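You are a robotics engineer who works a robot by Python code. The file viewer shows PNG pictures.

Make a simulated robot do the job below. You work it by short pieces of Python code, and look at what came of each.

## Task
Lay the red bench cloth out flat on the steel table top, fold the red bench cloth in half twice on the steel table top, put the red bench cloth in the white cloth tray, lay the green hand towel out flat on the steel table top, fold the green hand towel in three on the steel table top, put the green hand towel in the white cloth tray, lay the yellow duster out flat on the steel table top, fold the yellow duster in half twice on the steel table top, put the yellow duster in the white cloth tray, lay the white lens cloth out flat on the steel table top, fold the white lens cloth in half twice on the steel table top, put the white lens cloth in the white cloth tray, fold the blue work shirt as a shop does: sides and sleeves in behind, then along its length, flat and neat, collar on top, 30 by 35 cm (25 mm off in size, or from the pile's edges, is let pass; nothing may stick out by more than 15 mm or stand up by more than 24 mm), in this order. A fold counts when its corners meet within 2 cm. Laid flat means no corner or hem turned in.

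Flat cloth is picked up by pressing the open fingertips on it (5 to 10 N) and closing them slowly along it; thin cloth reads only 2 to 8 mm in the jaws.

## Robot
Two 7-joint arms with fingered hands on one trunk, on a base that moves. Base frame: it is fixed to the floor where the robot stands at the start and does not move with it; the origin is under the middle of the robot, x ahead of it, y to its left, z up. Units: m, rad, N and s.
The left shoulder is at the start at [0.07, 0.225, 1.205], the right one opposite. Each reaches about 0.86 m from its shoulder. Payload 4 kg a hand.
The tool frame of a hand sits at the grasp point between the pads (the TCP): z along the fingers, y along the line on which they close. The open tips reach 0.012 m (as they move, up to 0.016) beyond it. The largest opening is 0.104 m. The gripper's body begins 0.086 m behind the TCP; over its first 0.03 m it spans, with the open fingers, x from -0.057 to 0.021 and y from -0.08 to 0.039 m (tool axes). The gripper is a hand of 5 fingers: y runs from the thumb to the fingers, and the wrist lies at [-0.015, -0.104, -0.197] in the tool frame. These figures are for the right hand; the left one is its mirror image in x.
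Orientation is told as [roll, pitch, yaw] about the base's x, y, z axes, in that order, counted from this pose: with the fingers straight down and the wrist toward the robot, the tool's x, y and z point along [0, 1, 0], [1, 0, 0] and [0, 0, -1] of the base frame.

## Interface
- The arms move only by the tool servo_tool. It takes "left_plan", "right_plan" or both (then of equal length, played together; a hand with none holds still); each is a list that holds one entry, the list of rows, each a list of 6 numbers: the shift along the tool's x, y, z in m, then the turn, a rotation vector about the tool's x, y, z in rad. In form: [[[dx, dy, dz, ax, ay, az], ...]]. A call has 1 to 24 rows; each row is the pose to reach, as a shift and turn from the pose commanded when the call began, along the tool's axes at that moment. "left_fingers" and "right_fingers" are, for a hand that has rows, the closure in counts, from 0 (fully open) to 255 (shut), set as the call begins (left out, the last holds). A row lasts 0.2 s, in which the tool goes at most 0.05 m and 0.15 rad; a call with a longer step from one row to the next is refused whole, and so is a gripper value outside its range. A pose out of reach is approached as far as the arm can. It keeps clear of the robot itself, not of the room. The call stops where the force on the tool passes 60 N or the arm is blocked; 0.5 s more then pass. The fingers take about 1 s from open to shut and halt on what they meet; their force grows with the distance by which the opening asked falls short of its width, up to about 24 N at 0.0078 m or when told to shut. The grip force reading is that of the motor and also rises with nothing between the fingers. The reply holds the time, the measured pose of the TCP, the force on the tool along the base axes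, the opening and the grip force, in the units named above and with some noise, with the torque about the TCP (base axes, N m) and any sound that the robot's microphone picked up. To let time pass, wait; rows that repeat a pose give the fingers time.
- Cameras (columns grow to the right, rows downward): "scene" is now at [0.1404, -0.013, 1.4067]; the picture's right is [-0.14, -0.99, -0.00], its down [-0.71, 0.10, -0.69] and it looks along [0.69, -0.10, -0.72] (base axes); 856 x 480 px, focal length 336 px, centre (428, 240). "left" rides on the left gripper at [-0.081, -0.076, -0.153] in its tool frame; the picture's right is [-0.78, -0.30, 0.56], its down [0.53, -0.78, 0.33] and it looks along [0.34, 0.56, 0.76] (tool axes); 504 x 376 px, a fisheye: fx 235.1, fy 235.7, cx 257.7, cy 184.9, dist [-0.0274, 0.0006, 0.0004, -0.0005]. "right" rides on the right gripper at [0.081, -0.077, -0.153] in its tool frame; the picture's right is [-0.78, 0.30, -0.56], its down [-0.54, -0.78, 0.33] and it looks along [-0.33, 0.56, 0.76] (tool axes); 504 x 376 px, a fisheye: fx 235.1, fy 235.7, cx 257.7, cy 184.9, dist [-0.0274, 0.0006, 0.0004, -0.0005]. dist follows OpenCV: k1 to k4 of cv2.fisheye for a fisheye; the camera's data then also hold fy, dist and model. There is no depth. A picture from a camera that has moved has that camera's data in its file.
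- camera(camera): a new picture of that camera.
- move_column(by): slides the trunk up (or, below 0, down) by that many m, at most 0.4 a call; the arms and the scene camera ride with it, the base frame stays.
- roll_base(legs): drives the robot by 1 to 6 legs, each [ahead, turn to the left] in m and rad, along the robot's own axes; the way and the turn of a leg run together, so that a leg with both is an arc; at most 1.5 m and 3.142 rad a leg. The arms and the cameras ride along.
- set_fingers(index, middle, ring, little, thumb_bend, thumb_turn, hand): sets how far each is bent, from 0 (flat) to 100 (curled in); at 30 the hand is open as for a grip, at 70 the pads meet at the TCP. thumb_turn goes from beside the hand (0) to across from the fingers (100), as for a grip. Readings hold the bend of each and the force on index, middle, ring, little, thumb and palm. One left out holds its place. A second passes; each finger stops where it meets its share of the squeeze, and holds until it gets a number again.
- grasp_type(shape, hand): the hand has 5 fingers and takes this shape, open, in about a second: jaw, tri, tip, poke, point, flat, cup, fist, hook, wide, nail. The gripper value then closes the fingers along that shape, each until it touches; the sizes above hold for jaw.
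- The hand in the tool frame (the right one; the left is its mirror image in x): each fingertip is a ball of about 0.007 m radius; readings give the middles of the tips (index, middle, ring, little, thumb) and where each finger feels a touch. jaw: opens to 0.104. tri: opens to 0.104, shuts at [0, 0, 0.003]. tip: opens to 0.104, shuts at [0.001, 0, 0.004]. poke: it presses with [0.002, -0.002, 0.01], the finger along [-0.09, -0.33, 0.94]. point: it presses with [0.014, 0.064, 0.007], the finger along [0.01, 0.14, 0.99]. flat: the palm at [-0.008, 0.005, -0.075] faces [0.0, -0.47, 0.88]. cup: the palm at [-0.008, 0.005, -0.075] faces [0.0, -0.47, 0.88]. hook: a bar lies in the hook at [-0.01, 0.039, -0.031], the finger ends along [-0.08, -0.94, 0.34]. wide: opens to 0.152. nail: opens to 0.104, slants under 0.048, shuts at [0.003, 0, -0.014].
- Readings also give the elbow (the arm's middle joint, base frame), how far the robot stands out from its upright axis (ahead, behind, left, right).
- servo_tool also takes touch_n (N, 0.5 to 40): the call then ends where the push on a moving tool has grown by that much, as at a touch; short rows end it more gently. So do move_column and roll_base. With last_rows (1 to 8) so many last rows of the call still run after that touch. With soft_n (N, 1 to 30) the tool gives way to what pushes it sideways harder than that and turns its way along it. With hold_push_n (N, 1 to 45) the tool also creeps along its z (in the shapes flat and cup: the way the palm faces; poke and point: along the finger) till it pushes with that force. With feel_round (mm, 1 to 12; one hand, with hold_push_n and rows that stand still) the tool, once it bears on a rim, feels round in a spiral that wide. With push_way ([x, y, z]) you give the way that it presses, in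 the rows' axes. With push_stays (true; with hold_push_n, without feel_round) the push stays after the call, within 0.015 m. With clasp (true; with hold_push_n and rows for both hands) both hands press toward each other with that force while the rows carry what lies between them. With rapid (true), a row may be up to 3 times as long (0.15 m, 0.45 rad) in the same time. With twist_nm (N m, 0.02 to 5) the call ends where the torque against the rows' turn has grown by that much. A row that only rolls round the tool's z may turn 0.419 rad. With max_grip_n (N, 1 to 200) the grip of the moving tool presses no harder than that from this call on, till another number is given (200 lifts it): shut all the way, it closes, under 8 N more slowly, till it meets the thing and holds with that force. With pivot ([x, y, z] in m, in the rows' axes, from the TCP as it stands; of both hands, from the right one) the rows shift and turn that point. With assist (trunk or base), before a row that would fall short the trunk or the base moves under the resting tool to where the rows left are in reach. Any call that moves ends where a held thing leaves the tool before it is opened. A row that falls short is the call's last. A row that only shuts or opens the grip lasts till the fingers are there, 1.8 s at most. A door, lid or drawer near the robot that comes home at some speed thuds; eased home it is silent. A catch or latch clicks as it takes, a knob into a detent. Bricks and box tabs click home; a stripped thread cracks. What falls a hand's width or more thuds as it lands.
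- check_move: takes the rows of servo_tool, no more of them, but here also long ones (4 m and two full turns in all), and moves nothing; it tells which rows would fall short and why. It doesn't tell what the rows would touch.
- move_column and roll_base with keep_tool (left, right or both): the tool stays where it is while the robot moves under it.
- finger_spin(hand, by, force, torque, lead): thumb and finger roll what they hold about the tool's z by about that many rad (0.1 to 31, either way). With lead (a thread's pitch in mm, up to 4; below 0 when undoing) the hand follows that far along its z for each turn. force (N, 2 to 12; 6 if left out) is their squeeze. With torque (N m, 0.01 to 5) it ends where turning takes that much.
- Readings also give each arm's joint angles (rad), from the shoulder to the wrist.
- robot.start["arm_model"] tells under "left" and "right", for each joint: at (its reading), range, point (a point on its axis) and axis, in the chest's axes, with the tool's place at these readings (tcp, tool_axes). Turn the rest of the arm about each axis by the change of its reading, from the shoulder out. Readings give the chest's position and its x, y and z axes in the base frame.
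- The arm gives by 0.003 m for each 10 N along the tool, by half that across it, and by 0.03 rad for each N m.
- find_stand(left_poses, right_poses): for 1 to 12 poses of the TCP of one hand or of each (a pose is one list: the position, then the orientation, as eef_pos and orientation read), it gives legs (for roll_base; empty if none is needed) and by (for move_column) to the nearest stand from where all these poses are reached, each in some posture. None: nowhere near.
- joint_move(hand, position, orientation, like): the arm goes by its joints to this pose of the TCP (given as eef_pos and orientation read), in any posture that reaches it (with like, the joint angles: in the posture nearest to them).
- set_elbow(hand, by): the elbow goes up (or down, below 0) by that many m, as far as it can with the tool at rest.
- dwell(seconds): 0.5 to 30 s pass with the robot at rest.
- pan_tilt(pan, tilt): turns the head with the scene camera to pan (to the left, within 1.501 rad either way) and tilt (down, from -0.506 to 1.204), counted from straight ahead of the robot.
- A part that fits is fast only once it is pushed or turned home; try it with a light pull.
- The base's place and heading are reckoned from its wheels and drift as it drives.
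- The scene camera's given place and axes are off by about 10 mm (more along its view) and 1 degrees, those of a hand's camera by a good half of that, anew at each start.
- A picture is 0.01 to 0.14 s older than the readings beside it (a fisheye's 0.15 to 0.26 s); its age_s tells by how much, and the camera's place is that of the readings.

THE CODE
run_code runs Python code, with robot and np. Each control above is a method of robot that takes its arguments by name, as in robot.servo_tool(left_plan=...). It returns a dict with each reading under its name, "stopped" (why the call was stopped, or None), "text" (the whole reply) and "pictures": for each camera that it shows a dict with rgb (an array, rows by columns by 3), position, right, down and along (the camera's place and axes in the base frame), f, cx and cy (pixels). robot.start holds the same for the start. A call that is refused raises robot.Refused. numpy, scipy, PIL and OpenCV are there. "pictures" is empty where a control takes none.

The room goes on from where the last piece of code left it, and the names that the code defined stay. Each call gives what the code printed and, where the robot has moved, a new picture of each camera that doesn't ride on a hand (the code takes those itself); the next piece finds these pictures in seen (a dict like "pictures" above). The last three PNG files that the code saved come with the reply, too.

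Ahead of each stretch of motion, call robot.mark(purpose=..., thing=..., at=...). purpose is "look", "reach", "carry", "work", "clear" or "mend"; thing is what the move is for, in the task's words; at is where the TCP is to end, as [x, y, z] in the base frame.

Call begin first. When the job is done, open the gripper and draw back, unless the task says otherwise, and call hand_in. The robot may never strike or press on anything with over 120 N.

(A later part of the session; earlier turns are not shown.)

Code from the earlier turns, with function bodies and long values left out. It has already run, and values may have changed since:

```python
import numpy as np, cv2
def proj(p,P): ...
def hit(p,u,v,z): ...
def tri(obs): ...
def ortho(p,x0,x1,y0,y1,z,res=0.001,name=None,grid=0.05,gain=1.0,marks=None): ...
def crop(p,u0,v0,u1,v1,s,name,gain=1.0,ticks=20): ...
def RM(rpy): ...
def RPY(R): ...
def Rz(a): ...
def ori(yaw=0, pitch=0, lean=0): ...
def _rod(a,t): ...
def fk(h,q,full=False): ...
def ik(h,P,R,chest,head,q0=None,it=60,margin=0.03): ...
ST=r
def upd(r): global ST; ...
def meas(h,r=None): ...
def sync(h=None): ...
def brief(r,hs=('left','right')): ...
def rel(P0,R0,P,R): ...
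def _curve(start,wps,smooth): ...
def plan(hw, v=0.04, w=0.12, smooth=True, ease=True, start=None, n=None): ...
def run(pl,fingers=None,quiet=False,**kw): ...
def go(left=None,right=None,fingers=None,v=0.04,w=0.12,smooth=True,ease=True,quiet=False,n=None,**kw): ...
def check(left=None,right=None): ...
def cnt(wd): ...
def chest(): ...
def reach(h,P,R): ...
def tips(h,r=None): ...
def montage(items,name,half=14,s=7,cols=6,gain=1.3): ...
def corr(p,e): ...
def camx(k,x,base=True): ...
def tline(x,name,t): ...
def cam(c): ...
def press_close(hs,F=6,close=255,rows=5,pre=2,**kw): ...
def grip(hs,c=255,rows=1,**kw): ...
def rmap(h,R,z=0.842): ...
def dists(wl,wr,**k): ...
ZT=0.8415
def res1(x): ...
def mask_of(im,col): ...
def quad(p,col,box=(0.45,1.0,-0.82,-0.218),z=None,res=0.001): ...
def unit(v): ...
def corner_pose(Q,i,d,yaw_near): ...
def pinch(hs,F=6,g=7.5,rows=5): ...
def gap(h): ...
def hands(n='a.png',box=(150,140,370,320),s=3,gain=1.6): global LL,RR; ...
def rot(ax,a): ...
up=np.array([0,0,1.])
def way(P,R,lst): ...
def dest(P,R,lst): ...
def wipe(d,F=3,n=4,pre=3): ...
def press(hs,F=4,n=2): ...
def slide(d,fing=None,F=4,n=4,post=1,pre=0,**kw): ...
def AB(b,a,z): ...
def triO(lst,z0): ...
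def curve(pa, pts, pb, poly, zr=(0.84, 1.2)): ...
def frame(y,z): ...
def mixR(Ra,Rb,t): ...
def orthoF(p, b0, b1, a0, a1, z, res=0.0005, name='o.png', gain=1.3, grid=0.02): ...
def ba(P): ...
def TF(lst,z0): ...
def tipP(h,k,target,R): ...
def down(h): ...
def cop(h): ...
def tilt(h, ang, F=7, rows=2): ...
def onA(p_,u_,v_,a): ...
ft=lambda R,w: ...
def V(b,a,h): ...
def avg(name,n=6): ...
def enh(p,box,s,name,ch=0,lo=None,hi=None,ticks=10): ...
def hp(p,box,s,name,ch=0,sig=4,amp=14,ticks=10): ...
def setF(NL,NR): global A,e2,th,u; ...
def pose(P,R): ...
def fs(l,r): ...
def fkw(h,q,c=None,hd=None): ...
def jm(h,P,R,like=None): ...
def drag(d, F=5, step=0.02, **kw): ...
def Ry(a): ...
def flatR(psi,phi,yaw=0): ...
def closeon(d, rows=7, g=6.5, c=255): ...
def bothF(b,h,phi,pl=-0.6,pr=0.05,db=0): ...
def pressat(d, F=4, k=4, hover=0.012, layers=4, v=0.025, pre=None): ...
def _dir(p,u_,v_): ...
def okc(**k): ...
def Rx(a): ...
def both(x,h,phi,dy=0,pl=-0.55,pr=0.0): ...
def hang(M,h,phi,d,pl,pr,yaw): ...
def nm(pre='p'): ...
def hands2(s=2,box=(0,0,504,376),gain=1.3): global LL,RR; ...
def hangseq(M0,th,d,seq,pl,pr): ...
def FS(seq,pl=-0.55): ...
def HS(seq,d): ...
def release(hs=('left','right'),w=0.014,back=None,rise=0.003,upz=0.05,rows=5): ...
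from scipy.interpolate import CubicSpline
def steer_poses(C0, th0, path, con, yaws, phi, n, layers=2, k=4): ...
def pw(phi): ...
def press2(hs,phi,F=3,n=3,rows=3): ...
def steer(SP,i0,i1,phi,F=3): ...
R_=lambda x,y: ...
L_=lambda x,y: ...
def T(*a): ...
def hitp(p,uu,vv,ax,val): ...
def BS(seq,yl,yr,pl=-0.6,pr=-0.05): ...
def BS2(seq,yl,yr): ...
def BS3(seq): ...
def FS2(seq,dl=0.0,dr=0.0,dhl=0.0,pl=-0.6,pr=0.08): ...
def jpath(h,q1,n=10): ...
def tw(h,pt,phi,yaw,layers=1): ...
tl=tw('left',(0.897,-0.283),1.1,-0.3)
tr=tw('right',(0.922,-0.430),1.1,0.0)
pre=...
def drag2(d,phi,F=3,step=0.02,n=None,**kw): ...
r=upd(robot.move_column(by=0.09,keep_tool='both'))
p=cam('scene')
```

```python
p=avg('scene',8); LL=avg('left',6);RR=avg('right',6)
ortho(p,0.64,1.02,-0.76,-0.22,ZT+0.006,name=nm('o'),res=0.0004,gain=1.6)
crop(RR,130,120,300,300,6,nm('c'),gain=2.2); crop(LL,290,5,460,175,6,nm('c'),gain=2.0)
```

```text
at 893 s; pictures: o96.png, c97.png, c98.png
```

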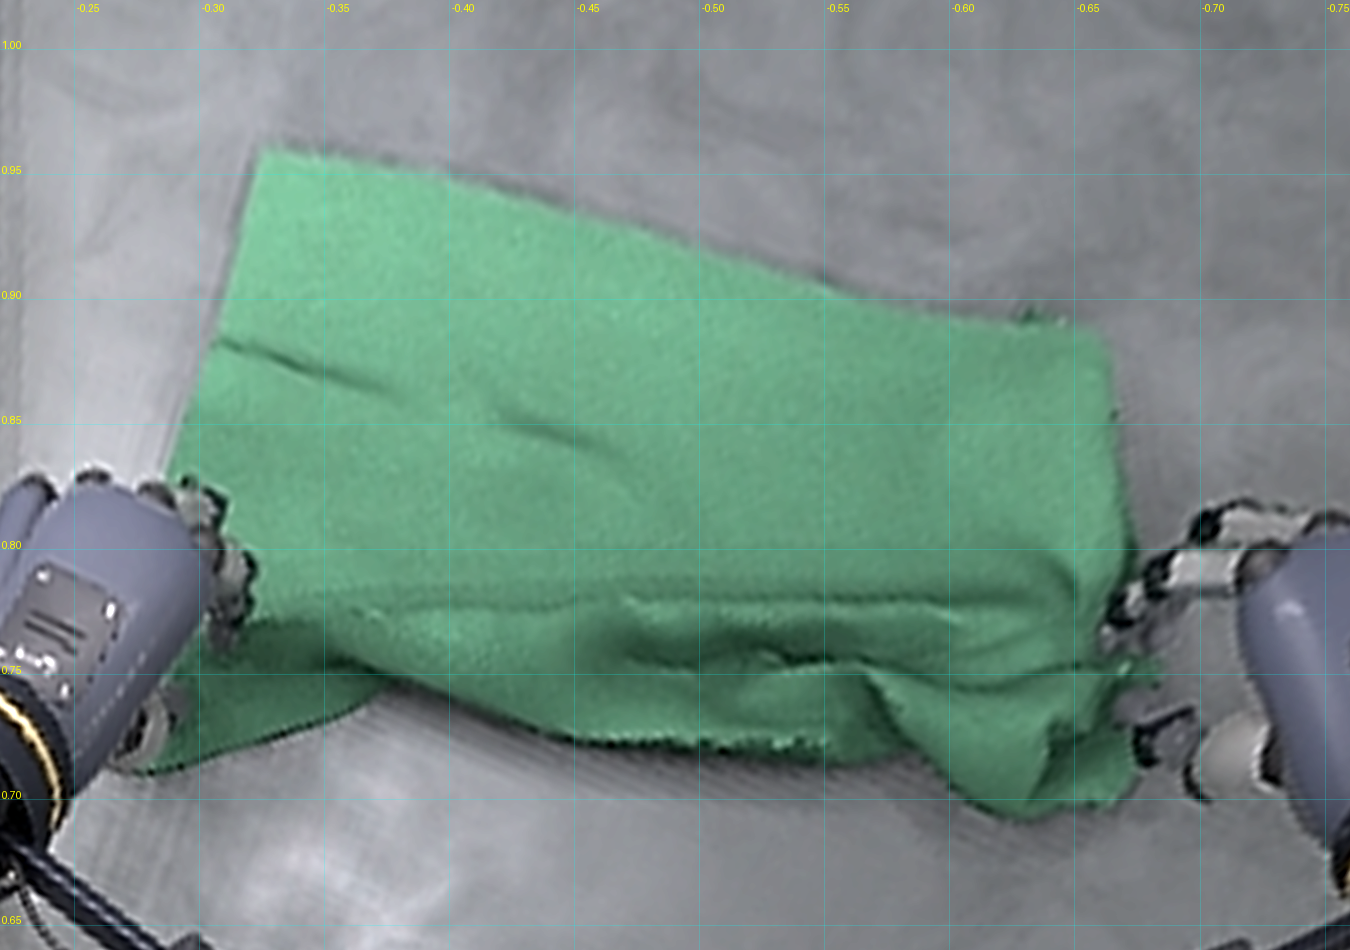

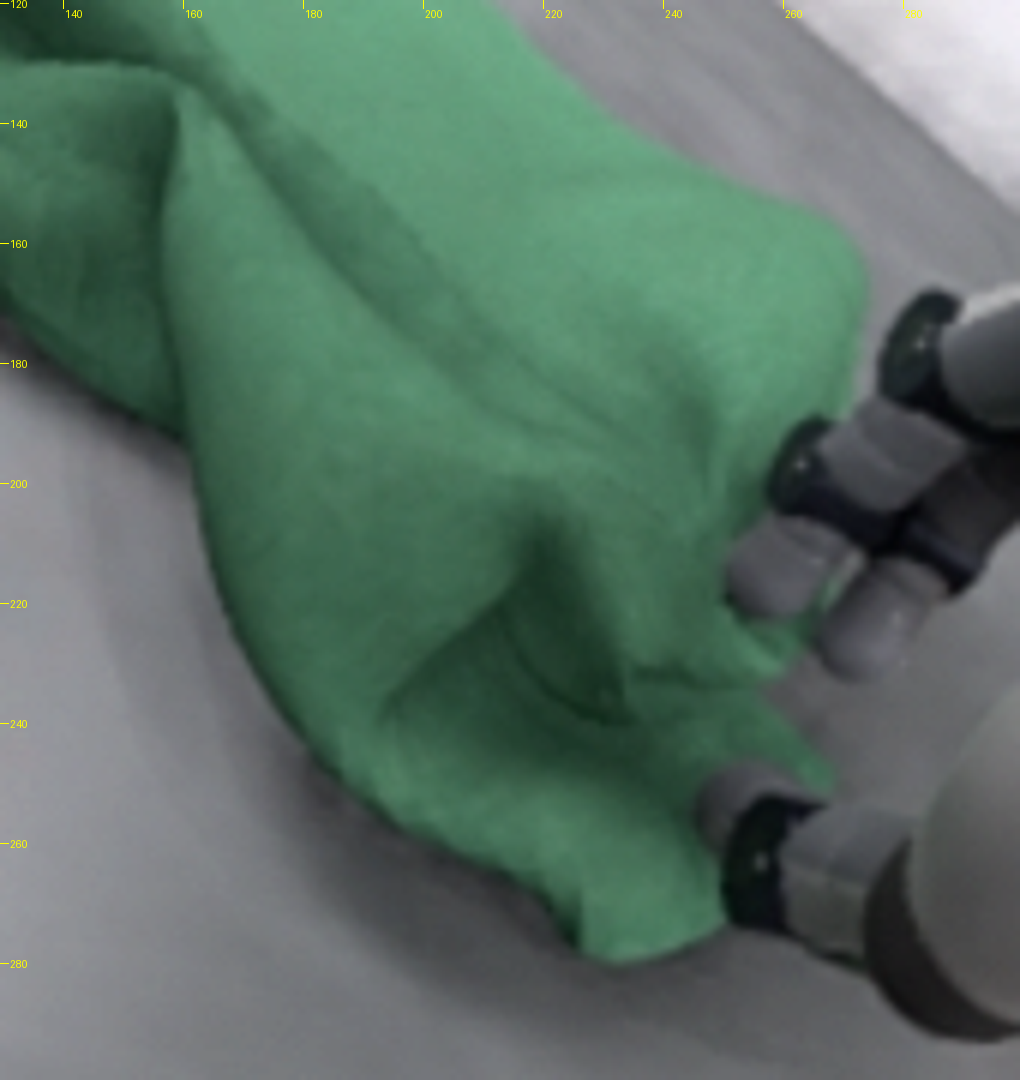

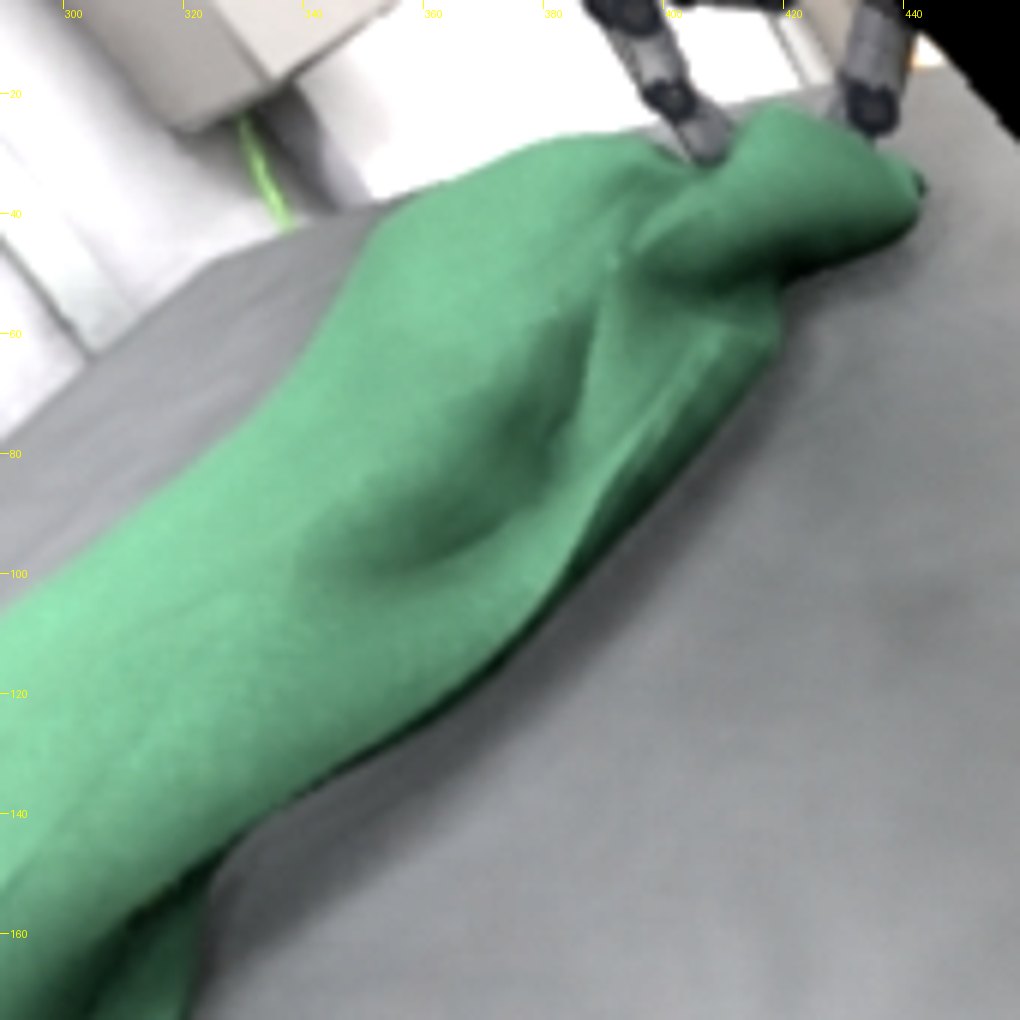

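```python
TL=tips('left')[4]; TR=tips('right')[4]; print(TL,TR)
def arcpath(Ms,angs,ds,yl,yr,n,phi=1.1):
    s_=np.linspace(0,1,len(Ms)); cs=CubicSpline(s_,np.c_[np.array(Ms),angs,ds],bc_type='natural'); out={'left':[],'right':[]}
    for i in range(n+1):
        s=i/n; s=0.5*s+0.5*(3*s*s-2*s**3); x,y,a,d=cs(s); uu=np.array([-np.sin(a),np.cos(a),0])
        for h,sg,yw in (('left',1,yl),('right',-1,yr)):
            R=flatR(0,phi,yw[0]+(yw[1]-yw[0])*s); z=tips(h)[4][2]
            out[h].append((tipP(h,4,np.array([x,y,z])+sg*uu*d/2,R),R))
    return out
M0=(TL+TR)[:2]/2; d0=np.linalg.norm((TL-TR)[:2]); a0=np.arctan2(-(TL-TR)[0],(TL-TR)[1]); print(M0,d0,a0)
for Mend,aend,ylend in (((0.735,-0.52),1.4,-1.0),((0.745,-0.53),1.25,-0.9),((0.745,-0.53),1.1,-0.8)):
    SP=arcpath([M0,(0.735,-0.52),Mend],[a0,aend/2,aend],[d0,0.365,0.35],(-0.5,ylend),(0.25,0.55),18)
    print(Mend,aend,okc(left=SP['left'][2::2],right=SP['right'][2::2]),SP['left'][-1][0],SP['right'][-1][0])
```

```text
[ 0.7365 -0.2897  0.8514] [ 0.7256 -0.6706  0.852 ]
[ 0.7311 -0.4801] 0.38099982197774185 -0.028764022155367122
(0.735, -0.52) 1.4 False [ 0.5695 -0.4998  0.8615] [ 0.9194 -0.5415  0.8631]
(0.745, -0.53) 1.25 False [ 0.5868 -0.4836  0.8615] [ 0.9231 -0.5769  0.8631]
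(0.745, -0.53) 1.1 False [ 0.5978 -0.4586  0.8615] [ 0.9129 -0.6011  0.8631]
at 893 s; pictures: scene
```

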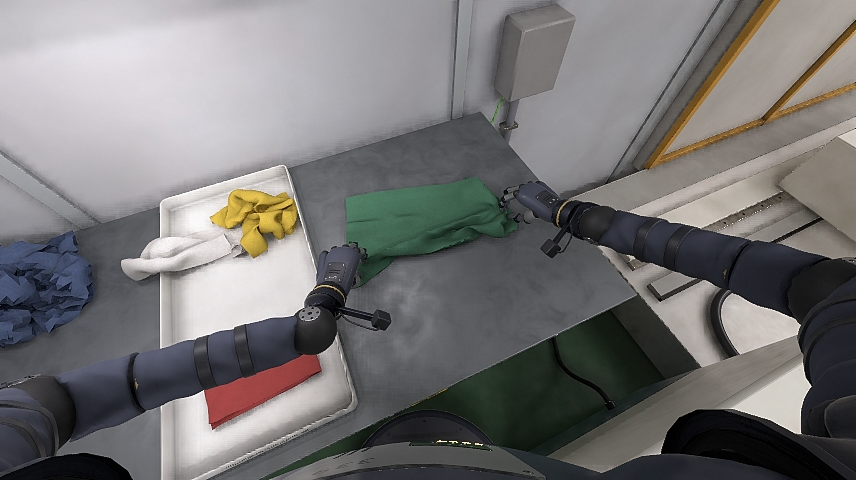

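```python
for Mend,aend,ylend,yrend in (((0.735,-0.52),1.4,-1.0,0.55),((0.70,-0.52),1.3,-1.1,0.3),((0.70,-0.52),1.1,-1.1,0.3)):
    SP=arcpath([M0,(0.715,-0.52),Mend],[a0,aend/2,aend],[d0,0.365,0.35],(-0.5,ylend),(0.25,yrend),18)
    print(Mend,aend); r=check(left=SP['left'][2::2],right=SP['right'][2::2])
```

```text
(0.735, -0.52) 1.4
right hand would fall short: row 7, 8, 9 (row 7: the arm is stretched; short by 0.004 m and 0.0 rad; the last pose is in reach with the trunk moved by -0.15 m; with assist the robot looks for a place from which the rows are in reach)
left fingertips at the last pose, as now bent (base frame): [[0.571, -0.516, 0.864], [0.585, -0.507, 0.864], [0.574, -0.459, 0.906], [0.581, -0.45, 0.911], [0.563, -0.488, 0.851]]
right fingertips at the last pose, as now bent (base frame): [[0.93, -0.526, 0.866], [0.937, -0.542, 0.865], [0.906, -0.58, 0.91], [0.908, -0.591, 0.915], [0.913, -0.545, 0.856]]
(0.7, -0.52) 1.3
every row is in reach
left fingertips at the last pose, as now bent (base frame): [[0.537, -0.5, 0.864], [0.552, -0.492, 0.864], [0.546, -0.443, 0.906], [0.554, -0.435, 0.911], [0.532, -0.471, 0.851]]
right fingertips at the last pose, as now bent (base frame): [[0.896, -0.549, 0.866], [0.899, -0.566, 0.865], [0.86, -0.595, 0.91], [0.859, -0.607, 0.915], [0.875, -0.563, 0.856]]
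(0.7, -0.52) 1.1
every row is in reach
left fingertips at the last pose, as now bent (base frame): [[0.55, -0.467, 0.864], [0.565, -0.459, 0.864], [0.558, -0.411, 0.906], [0.566, -0.402, 0.911], [0.544, -0.438, 0.85]]
right fingertips at the last pose, as now bent (base frame): [[0.883, -0.582, 0.866], [0.887, -0.599, 0.865], [0.847, -0.628, 0.91], [0.847, -0.639, 0.915], [0.862, -0.596, 0.856]]
at 893 s; pictures: scene
```

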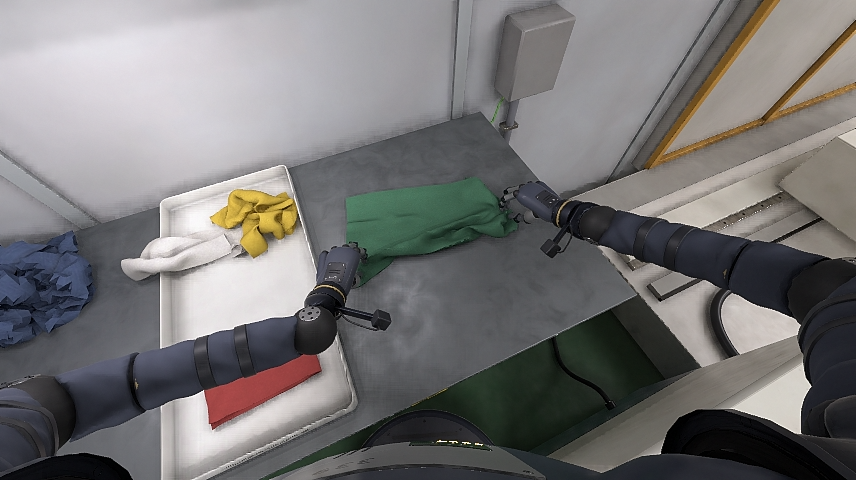

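```python
SP=arcpath([M0,(0.715,-0.525),(0.70,-0.525)],[a0,0.65,1.3],[d0,0.375,0.365],(-0.5,-1.1),(0.25,0.3),20)
if okc(left=SP['left'][2::2],right=SP['right'][2::2]):
    robot.mark(purpose='work',thing='green hand towel',at=[float(x) for x in SP['left'][-1][0]])
    steer(SP,0,20,1.1)
    hands2(s=1.9); p=avg('scene',4); ortho(p,0.44,1.02,-0.76,-0.18,ZT+0.006,name=nm('o'),res=0.0006,gain=1.6)
```

```text
left p [0.5299, -0.4862, 0.862] o [0.003, -0.467, -1.1] F [1.1, 1.0, 2.6] w 0.0181 gf 0.0 ff [0.1, 0.0, 0.0, 0.0, 0.0, 0.0] el [0.5509, -0.0222, 1.0234]
right p [0.8888, -0.5692, 0.863] o [0.001, -0.467, 0.296] F [0.3, -1.6, 2.8] w 0.0189 gf 0.0 ff [0.0, 0.0, 0.0, 0.0, 0.0, 0.0] el [0.4595, -0.6575, 1.1564]
t 897.8 stopped None
at 898 s; pictures: scene, h99.png, o100.png
```

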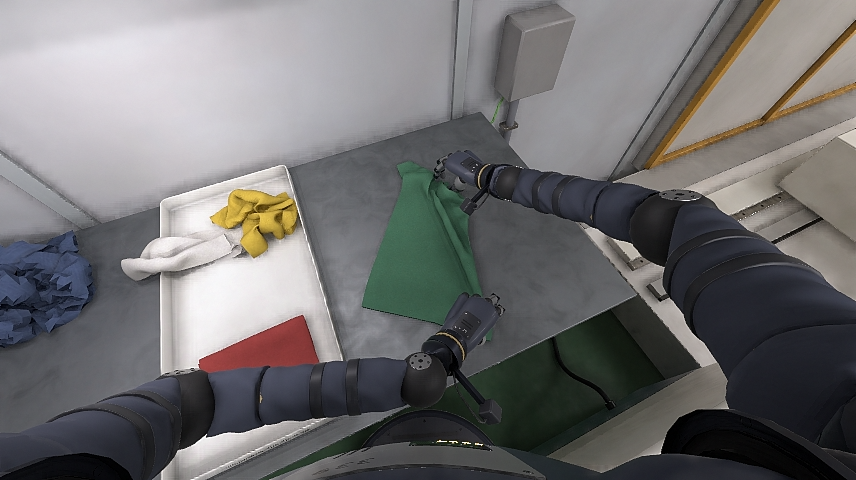

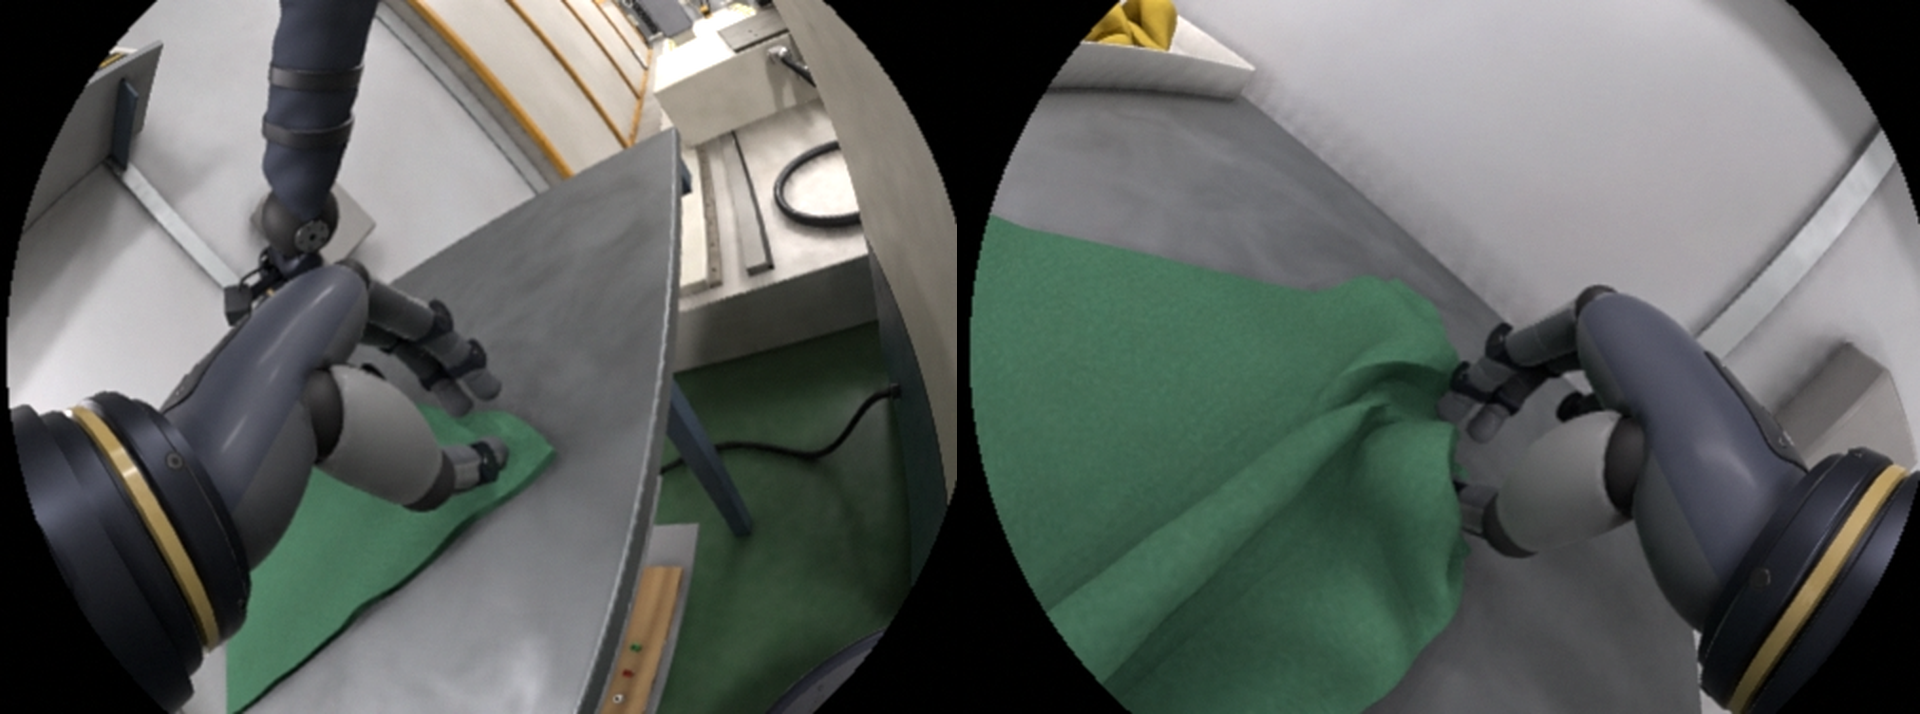

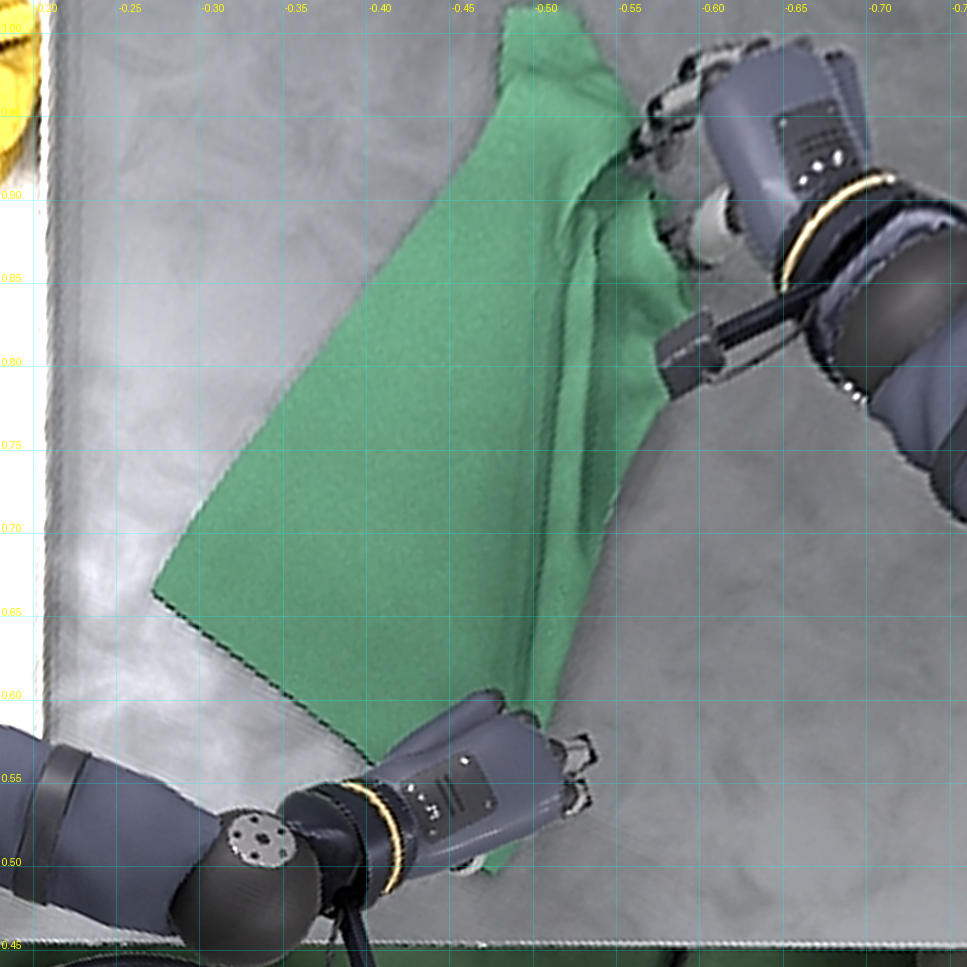

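```python
robot.mark(purpose='reach',thing='green hand towel',at=[0.55,-0.48,0.86])
PL,RL_=meas('left'); PR,RR_=meas('right')
go(left=[(PL+up*0.05,RL_)],right=[(PR+up*0.05+np.array([-0.005,-0.008,0]),RR_)],v=0.025,quiet=True)
WL=[(np.array([0.66,-0.42,0.95]),flatR(0,1.1,-0.8)),(np.array([0.82,-0.36,0.95]),flatR(0,1.1,-0.55))]
WR=[(np.array([0.82,-0.60,0.96]),flatR(0,1.1,0.2)),(np.array([0.72,-0.57,0.95]),flatR(0,1.1,0.1))]
if okc(left=WL,right=WR):
    go(left=WL,right=WR,v=0.04,quiet=True)
    r=upd(robot.roll_base(legs=[[-0.17,0.0]])); sync(); brief(r,['left','right']); print(r['robot x, y, heading'])
    hands2(s=1.9); p=avg('scene',4); ortho(p,0.44,1.02,-0.76,-0.18,ZT+0.004,name=nm('o'),res=0.0006,gain=1.6)
```

```text
left p [0.662, -0.2979, 0.9461] o [-0.006, -0.472, -0.55] F [-0.2, 0.9, 0.4] w 0.0165 gf 0.1 ff [0.0, 0.1, 0.0, 0.0, 0.0, 0.0] el [0.4688, 0.1168, 1.0969]
right p [0.5635, -0.51, 0.9478] o [-0.004, -0.477, 0.11] F [-0.5, 0.0, 0.5] w 0.0208 gf 0.0 ff [0.0, 0.1, 0.1, 0.0, 0.1, 0.0] el [0.1127, -0.6793, 1.1365]
t 904.0 stopped None 
[0.1019, -0.1719, -0.363]
at 904 s; pictures: scene, h101.png, o102.png
```

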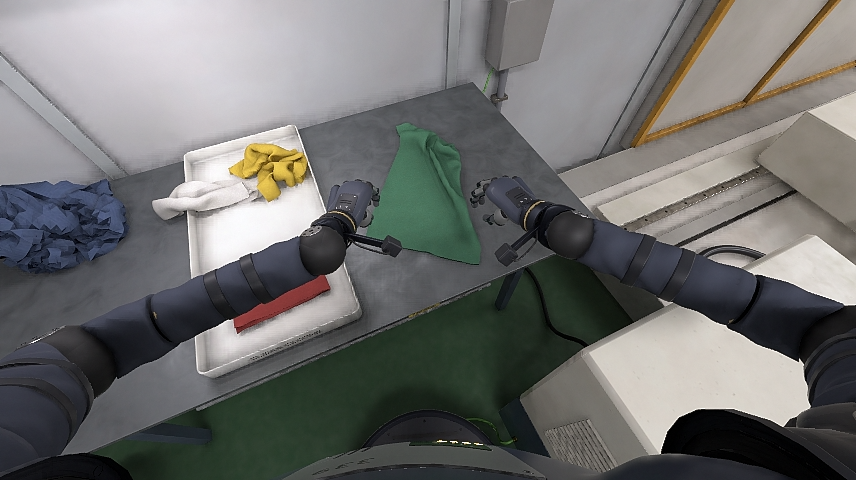

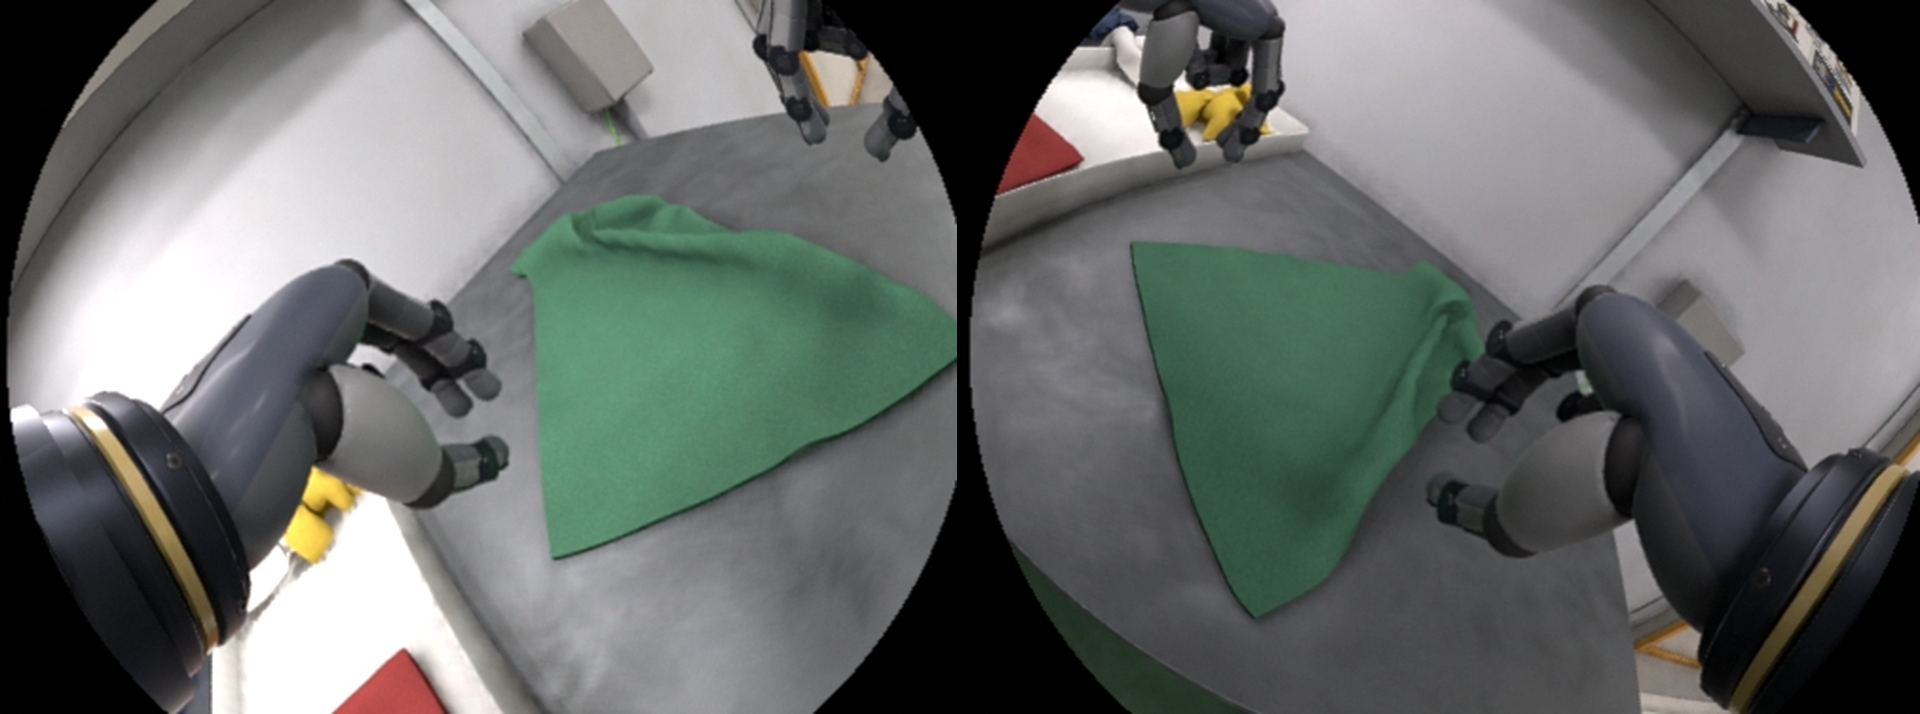

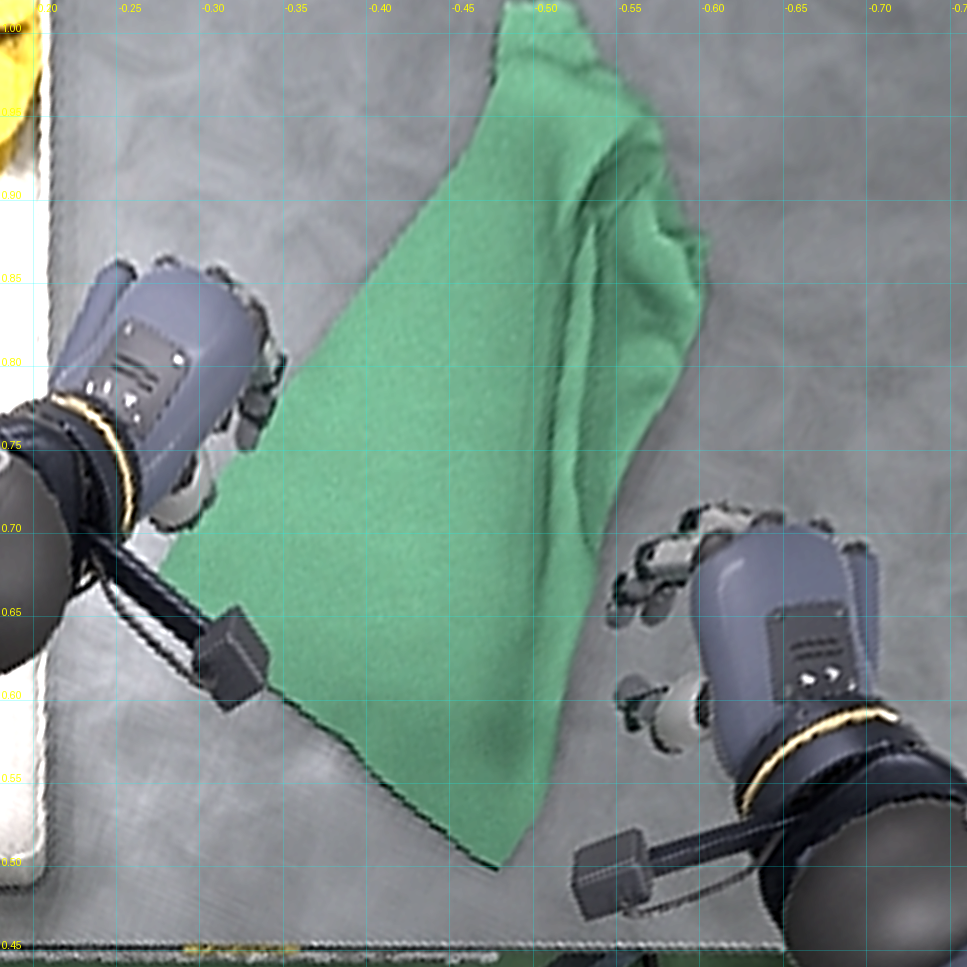

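```python
con={'left':(0.05,0.098),'right':(0.05,-0.092)}
SP=steer_poses((0.5805,-0.3755),-0.679,[(0.505,-0.378,-0.3),(0.421,-0.364,0.0)],con,{'left':(-0.7,-0.65),'right':(0.1,0.3)},1.15,14,layers=2)
pre={h:[(SP[h][0][0]+up*0.035,SP[h][0][1]),(SP[h][0][0]+up*0.005,SP[h][0][1])] for h in SP}
ok=okc(left=pre['left']+SP['left'][2::2],right=pre['right']+SP['right'][2::2]); print(ok)
if ok:
    go(**pre,v=0.025,quiet=True,fingers={'right':cnt(0.016)}); press2(['left','right'],1.15,F=3)
    robot.mark(purpose='work',thing='green hand towel',at=[float(x) for x in SP['right'][-1][0]])
    steer(SP,0,14,1.15)
    hands2(s=1.9); p=cam('scene'); crop(p,340,180,540,360,5,nm('c'),gain=1.4)
```

```text
True
press [([0.6924, -0.3408, 0.8605], [-0.2, 0.5, 1.5], [0.0, 0.0, 0.0, 0.0, 0.1, 0.1]), ([0.5764, -0.4777, 0.8622], [-0.6, 0.2, 0.7], [0.1, 0.0, 0.0, 0.1, 0.0, 0.1])]
press [([0.692, -0.3405, 0.8601], [0.0, 0.2, 2.5], [0.0, 0.0, 0.0, 0.0, 0.0, 0.0]), ([0.5764, -0.4764, 0.8596], [-0.3, 0.0, 1.3], [0.0, 0.0, 0.0, 0.0, 0.0, 0.0])]
press [([0.6918, -0.3383, 0.861], [-0.2, 0.3, 2.5], [0.0, 0.1, 0.0, 0.1, 0.0, 0.1]), ([0.5763, -0.4762, 0.8597], [-0.8, -0.1, 3.4], [0.0, 0.0, 0.0, 0.0, 0.0, 0.1])]
left p [0.4823, -0.2749, 0.8607] o [-0.001, -0.424, -0.653] F [1.0, -0.5, 2.2] w 0.0153 gf 0.0 ff [0.1, 0.0, 0.0, 0.1, 0.0, 0.0] el [0.3536, 0.1538, 1.0403]
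right p [0.4853, -0.4508, 0.8613] o [0.0, -0.418, 0.297] F [-0.4, -0.5, 4.4] w 0.017 gf 0.0 ff [0.1, 0.0, 0.0, 0.0, 0.0, 0.0] el [0.0661, -0.6594, 1.1103]
t 912.1 stopped None
at 912 s; pictures: scene, h103.png, c104.png
```

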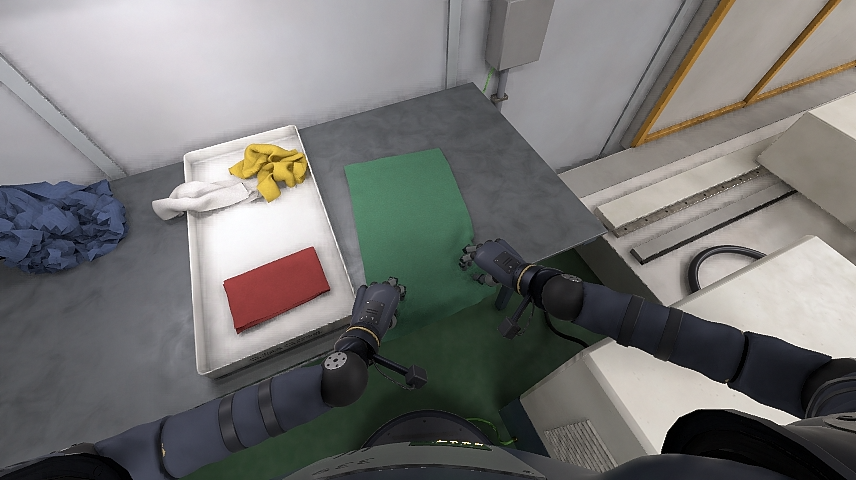

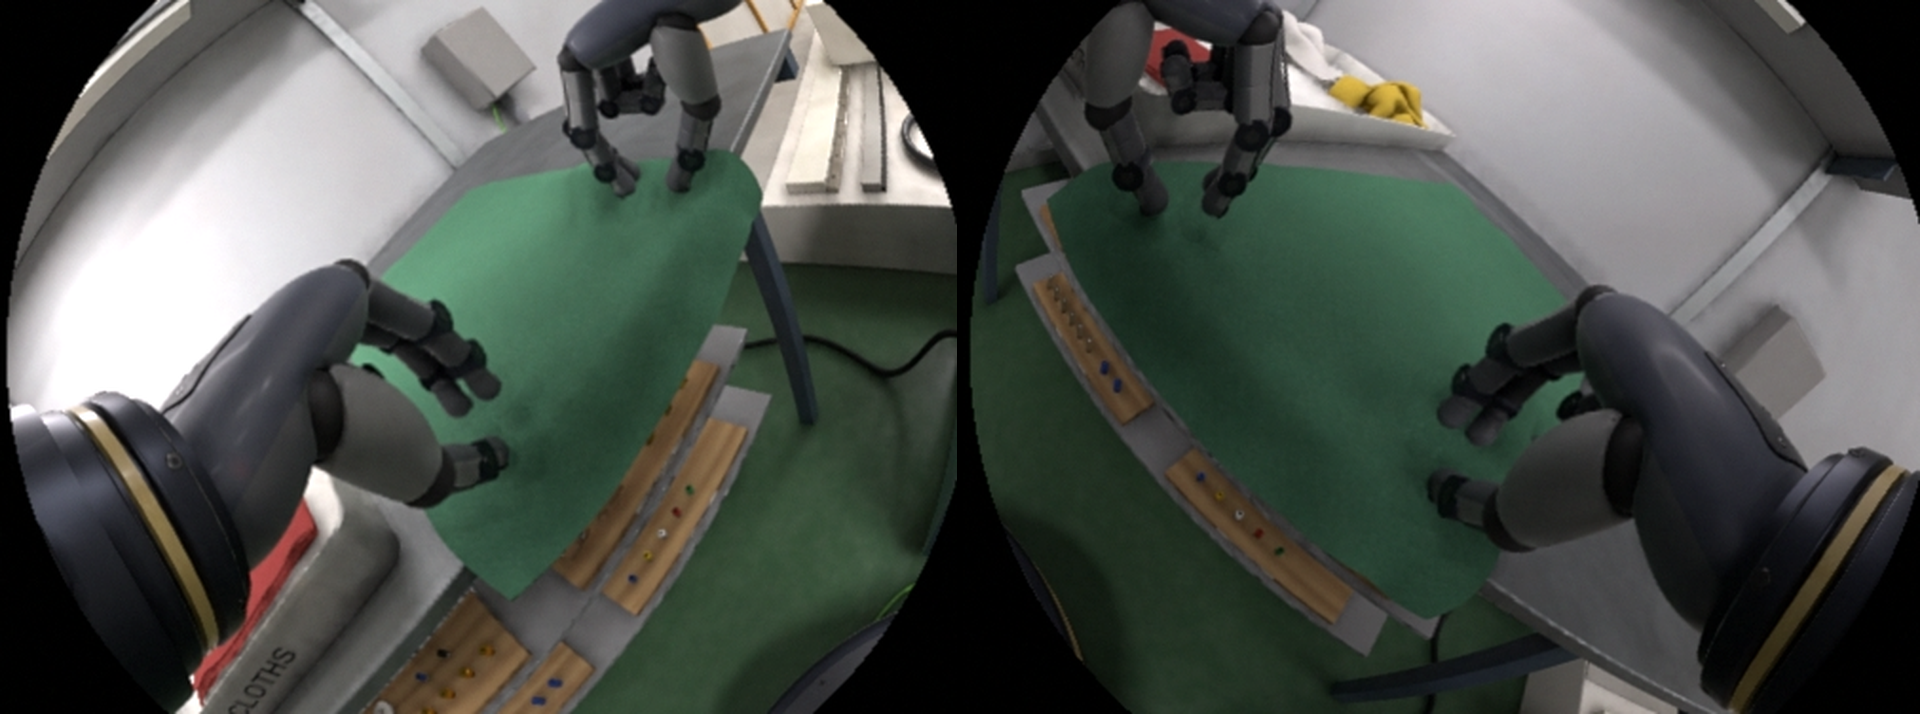

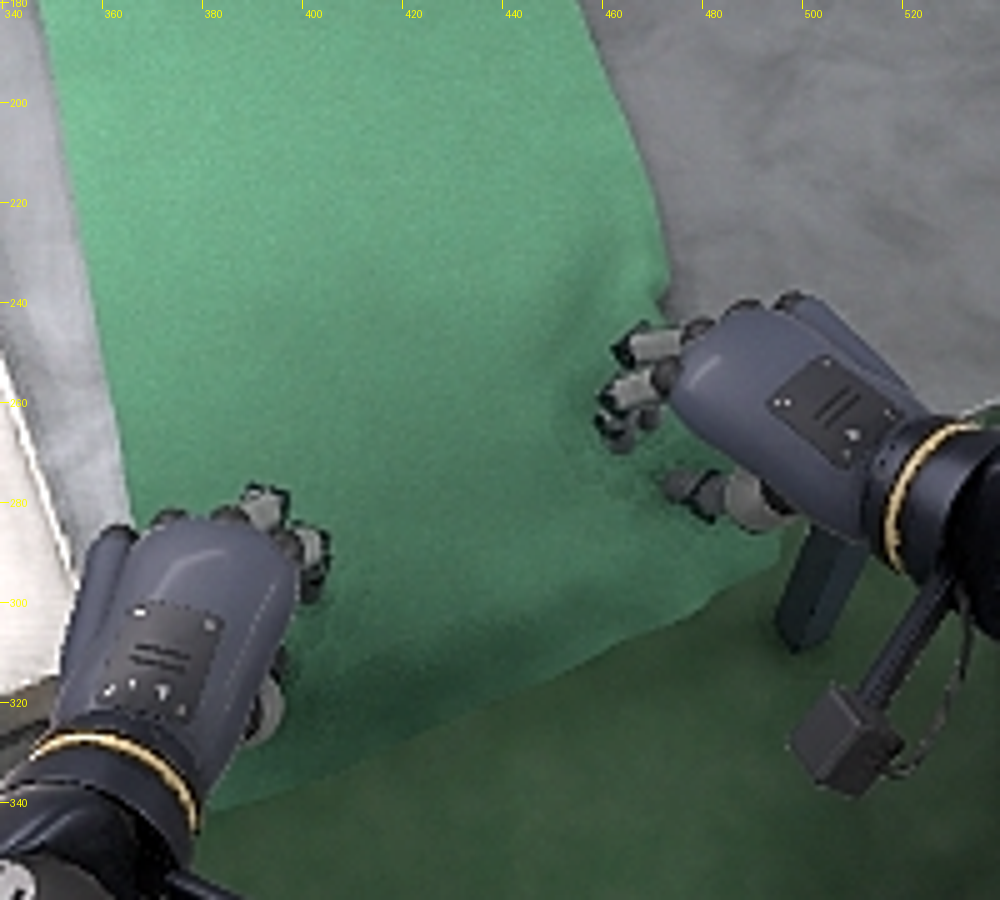

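```python
p=avg('scene',8); ortho(p,0.40,0.98,-0.62,-0.18,ZT+0.004,name=nm('o'),res=0.0005,gain=1.6)
RR=avg('right',4); crop(RR,200,130,380,340,5,nm('c'),gain=2.2)
```

```text
at 912 s; pictures: o105.png, c106.png
```

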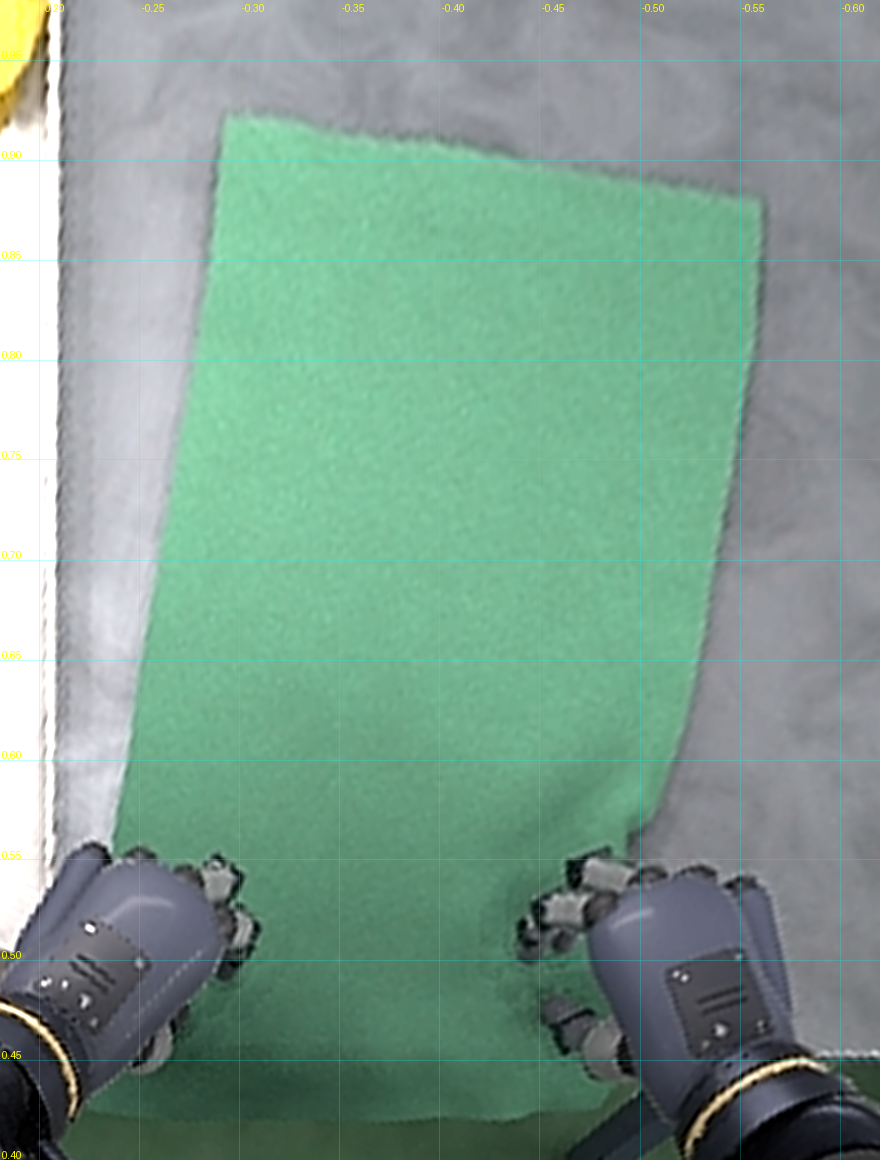

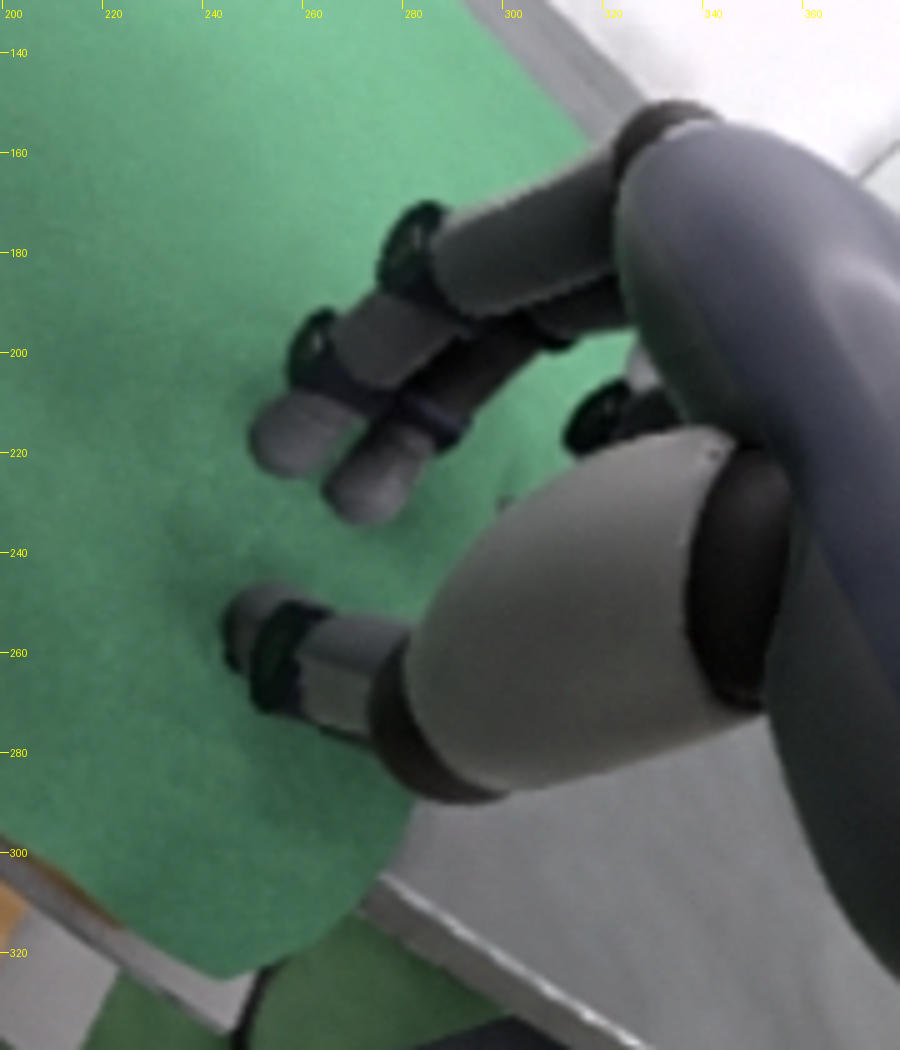

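```python
robot.mark(purpose='work',thing='green hand towel',at=[0.525,-0.457,0.86])
drag2({'left':((0.028,-0.003),-0.1),'right':((0.0,-0.001),-0.1)},1.15,n=3)
drag2({'left':((0.046,-0.007),0),'right':((0.046,-0.007),0)},1.15,n=5)
PL,RL_=meas('left'); PR,RR_=meas('right')
robot.mark(purpose='clear',thing='green hand towel',at=[float(x) for x in PR+up*0.06])
go(left=[(PL+up*0.06,RL_)],right=[(PR+up*0.06,RR_)],v=0.025,quiet=True)
upd(robot.dwell(seconds=1.5))
hands2(s=1.9); p=avg('scene',6); ortho(p,0.42,1.02,-0.64,-0.18,ZT+0.004,name=nm('o'),res=0.0006,gain=1.6)
```

```text
left p [0.5087, -0.2771, 0.8604] o [-0.003, -0.415, -0.744] F [-0.1, 0.6, 3.6] w 0.0169 gf 3.7 ff [0.0, 0.0, 0.1, 0.1, 0.1, 0.1] el [0.3809, 0.1592, 1.056]
right p [0.4847, -0.4526, 0.8617] o [-0.001, -0.415, 0.197] F [-0.2, 0.3, 3.3] w 0.0159 gf 0.1 ff [0.0, 0.0, 0.0, 0.1, 0.0, 0.0] el [0.0571, -0.6453, 1.0968]
t 913.6 stopped None 
left p [0.5551, -0.2867, 0.8577] o [-0.005, -0.415, -0.744] F [0.4, 0.3, 2.2] w 0.0125 gf 0.7 ff [0.1, 0.0, 0.0, 0.0, 0.0, 0.1] el [0.3985, 0.15, 1.0609]
right p [0.5315, -0.4598, 0.8604] o [-0.001, -0.415, 0.197] F [-1.2, 0.5, 3.7] w 0.0174 gf 0.0 ff [0.1, 0.0, 0.1, 0.0, 0.0, 0.1] el [0.0978, -0.6472, 1.0918]
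t 915.1 stopped None 
left p [0.5542, -0.2849, 0.8793] o [-0.003, -0.417, -0.744] F [0.5, -0.2, -0.1] w 0.0182 gf 0.0 ff [0.0, 0.0, 0.0, 0.0, 0.0, 0.1] el [0.3998, 0.1488, 1.0657]
right p [0.5323, -0.4597, 0.8797] o [-0.001, -0.417, 0.197] F [0.7, 0.2, 0.6] w 0.0168 gf 0.1 ff [0.0, 0.0, 0.0, 0.0, 0.0, 0.0] el [0.0992, -0.653, 1.1008]
t 916.2 stopped stopped in row 4 (left hand): the held thing left the tool; the commanded pose is now the measured one
at 918 s; pictures: scene, h107.png, o108.png
```

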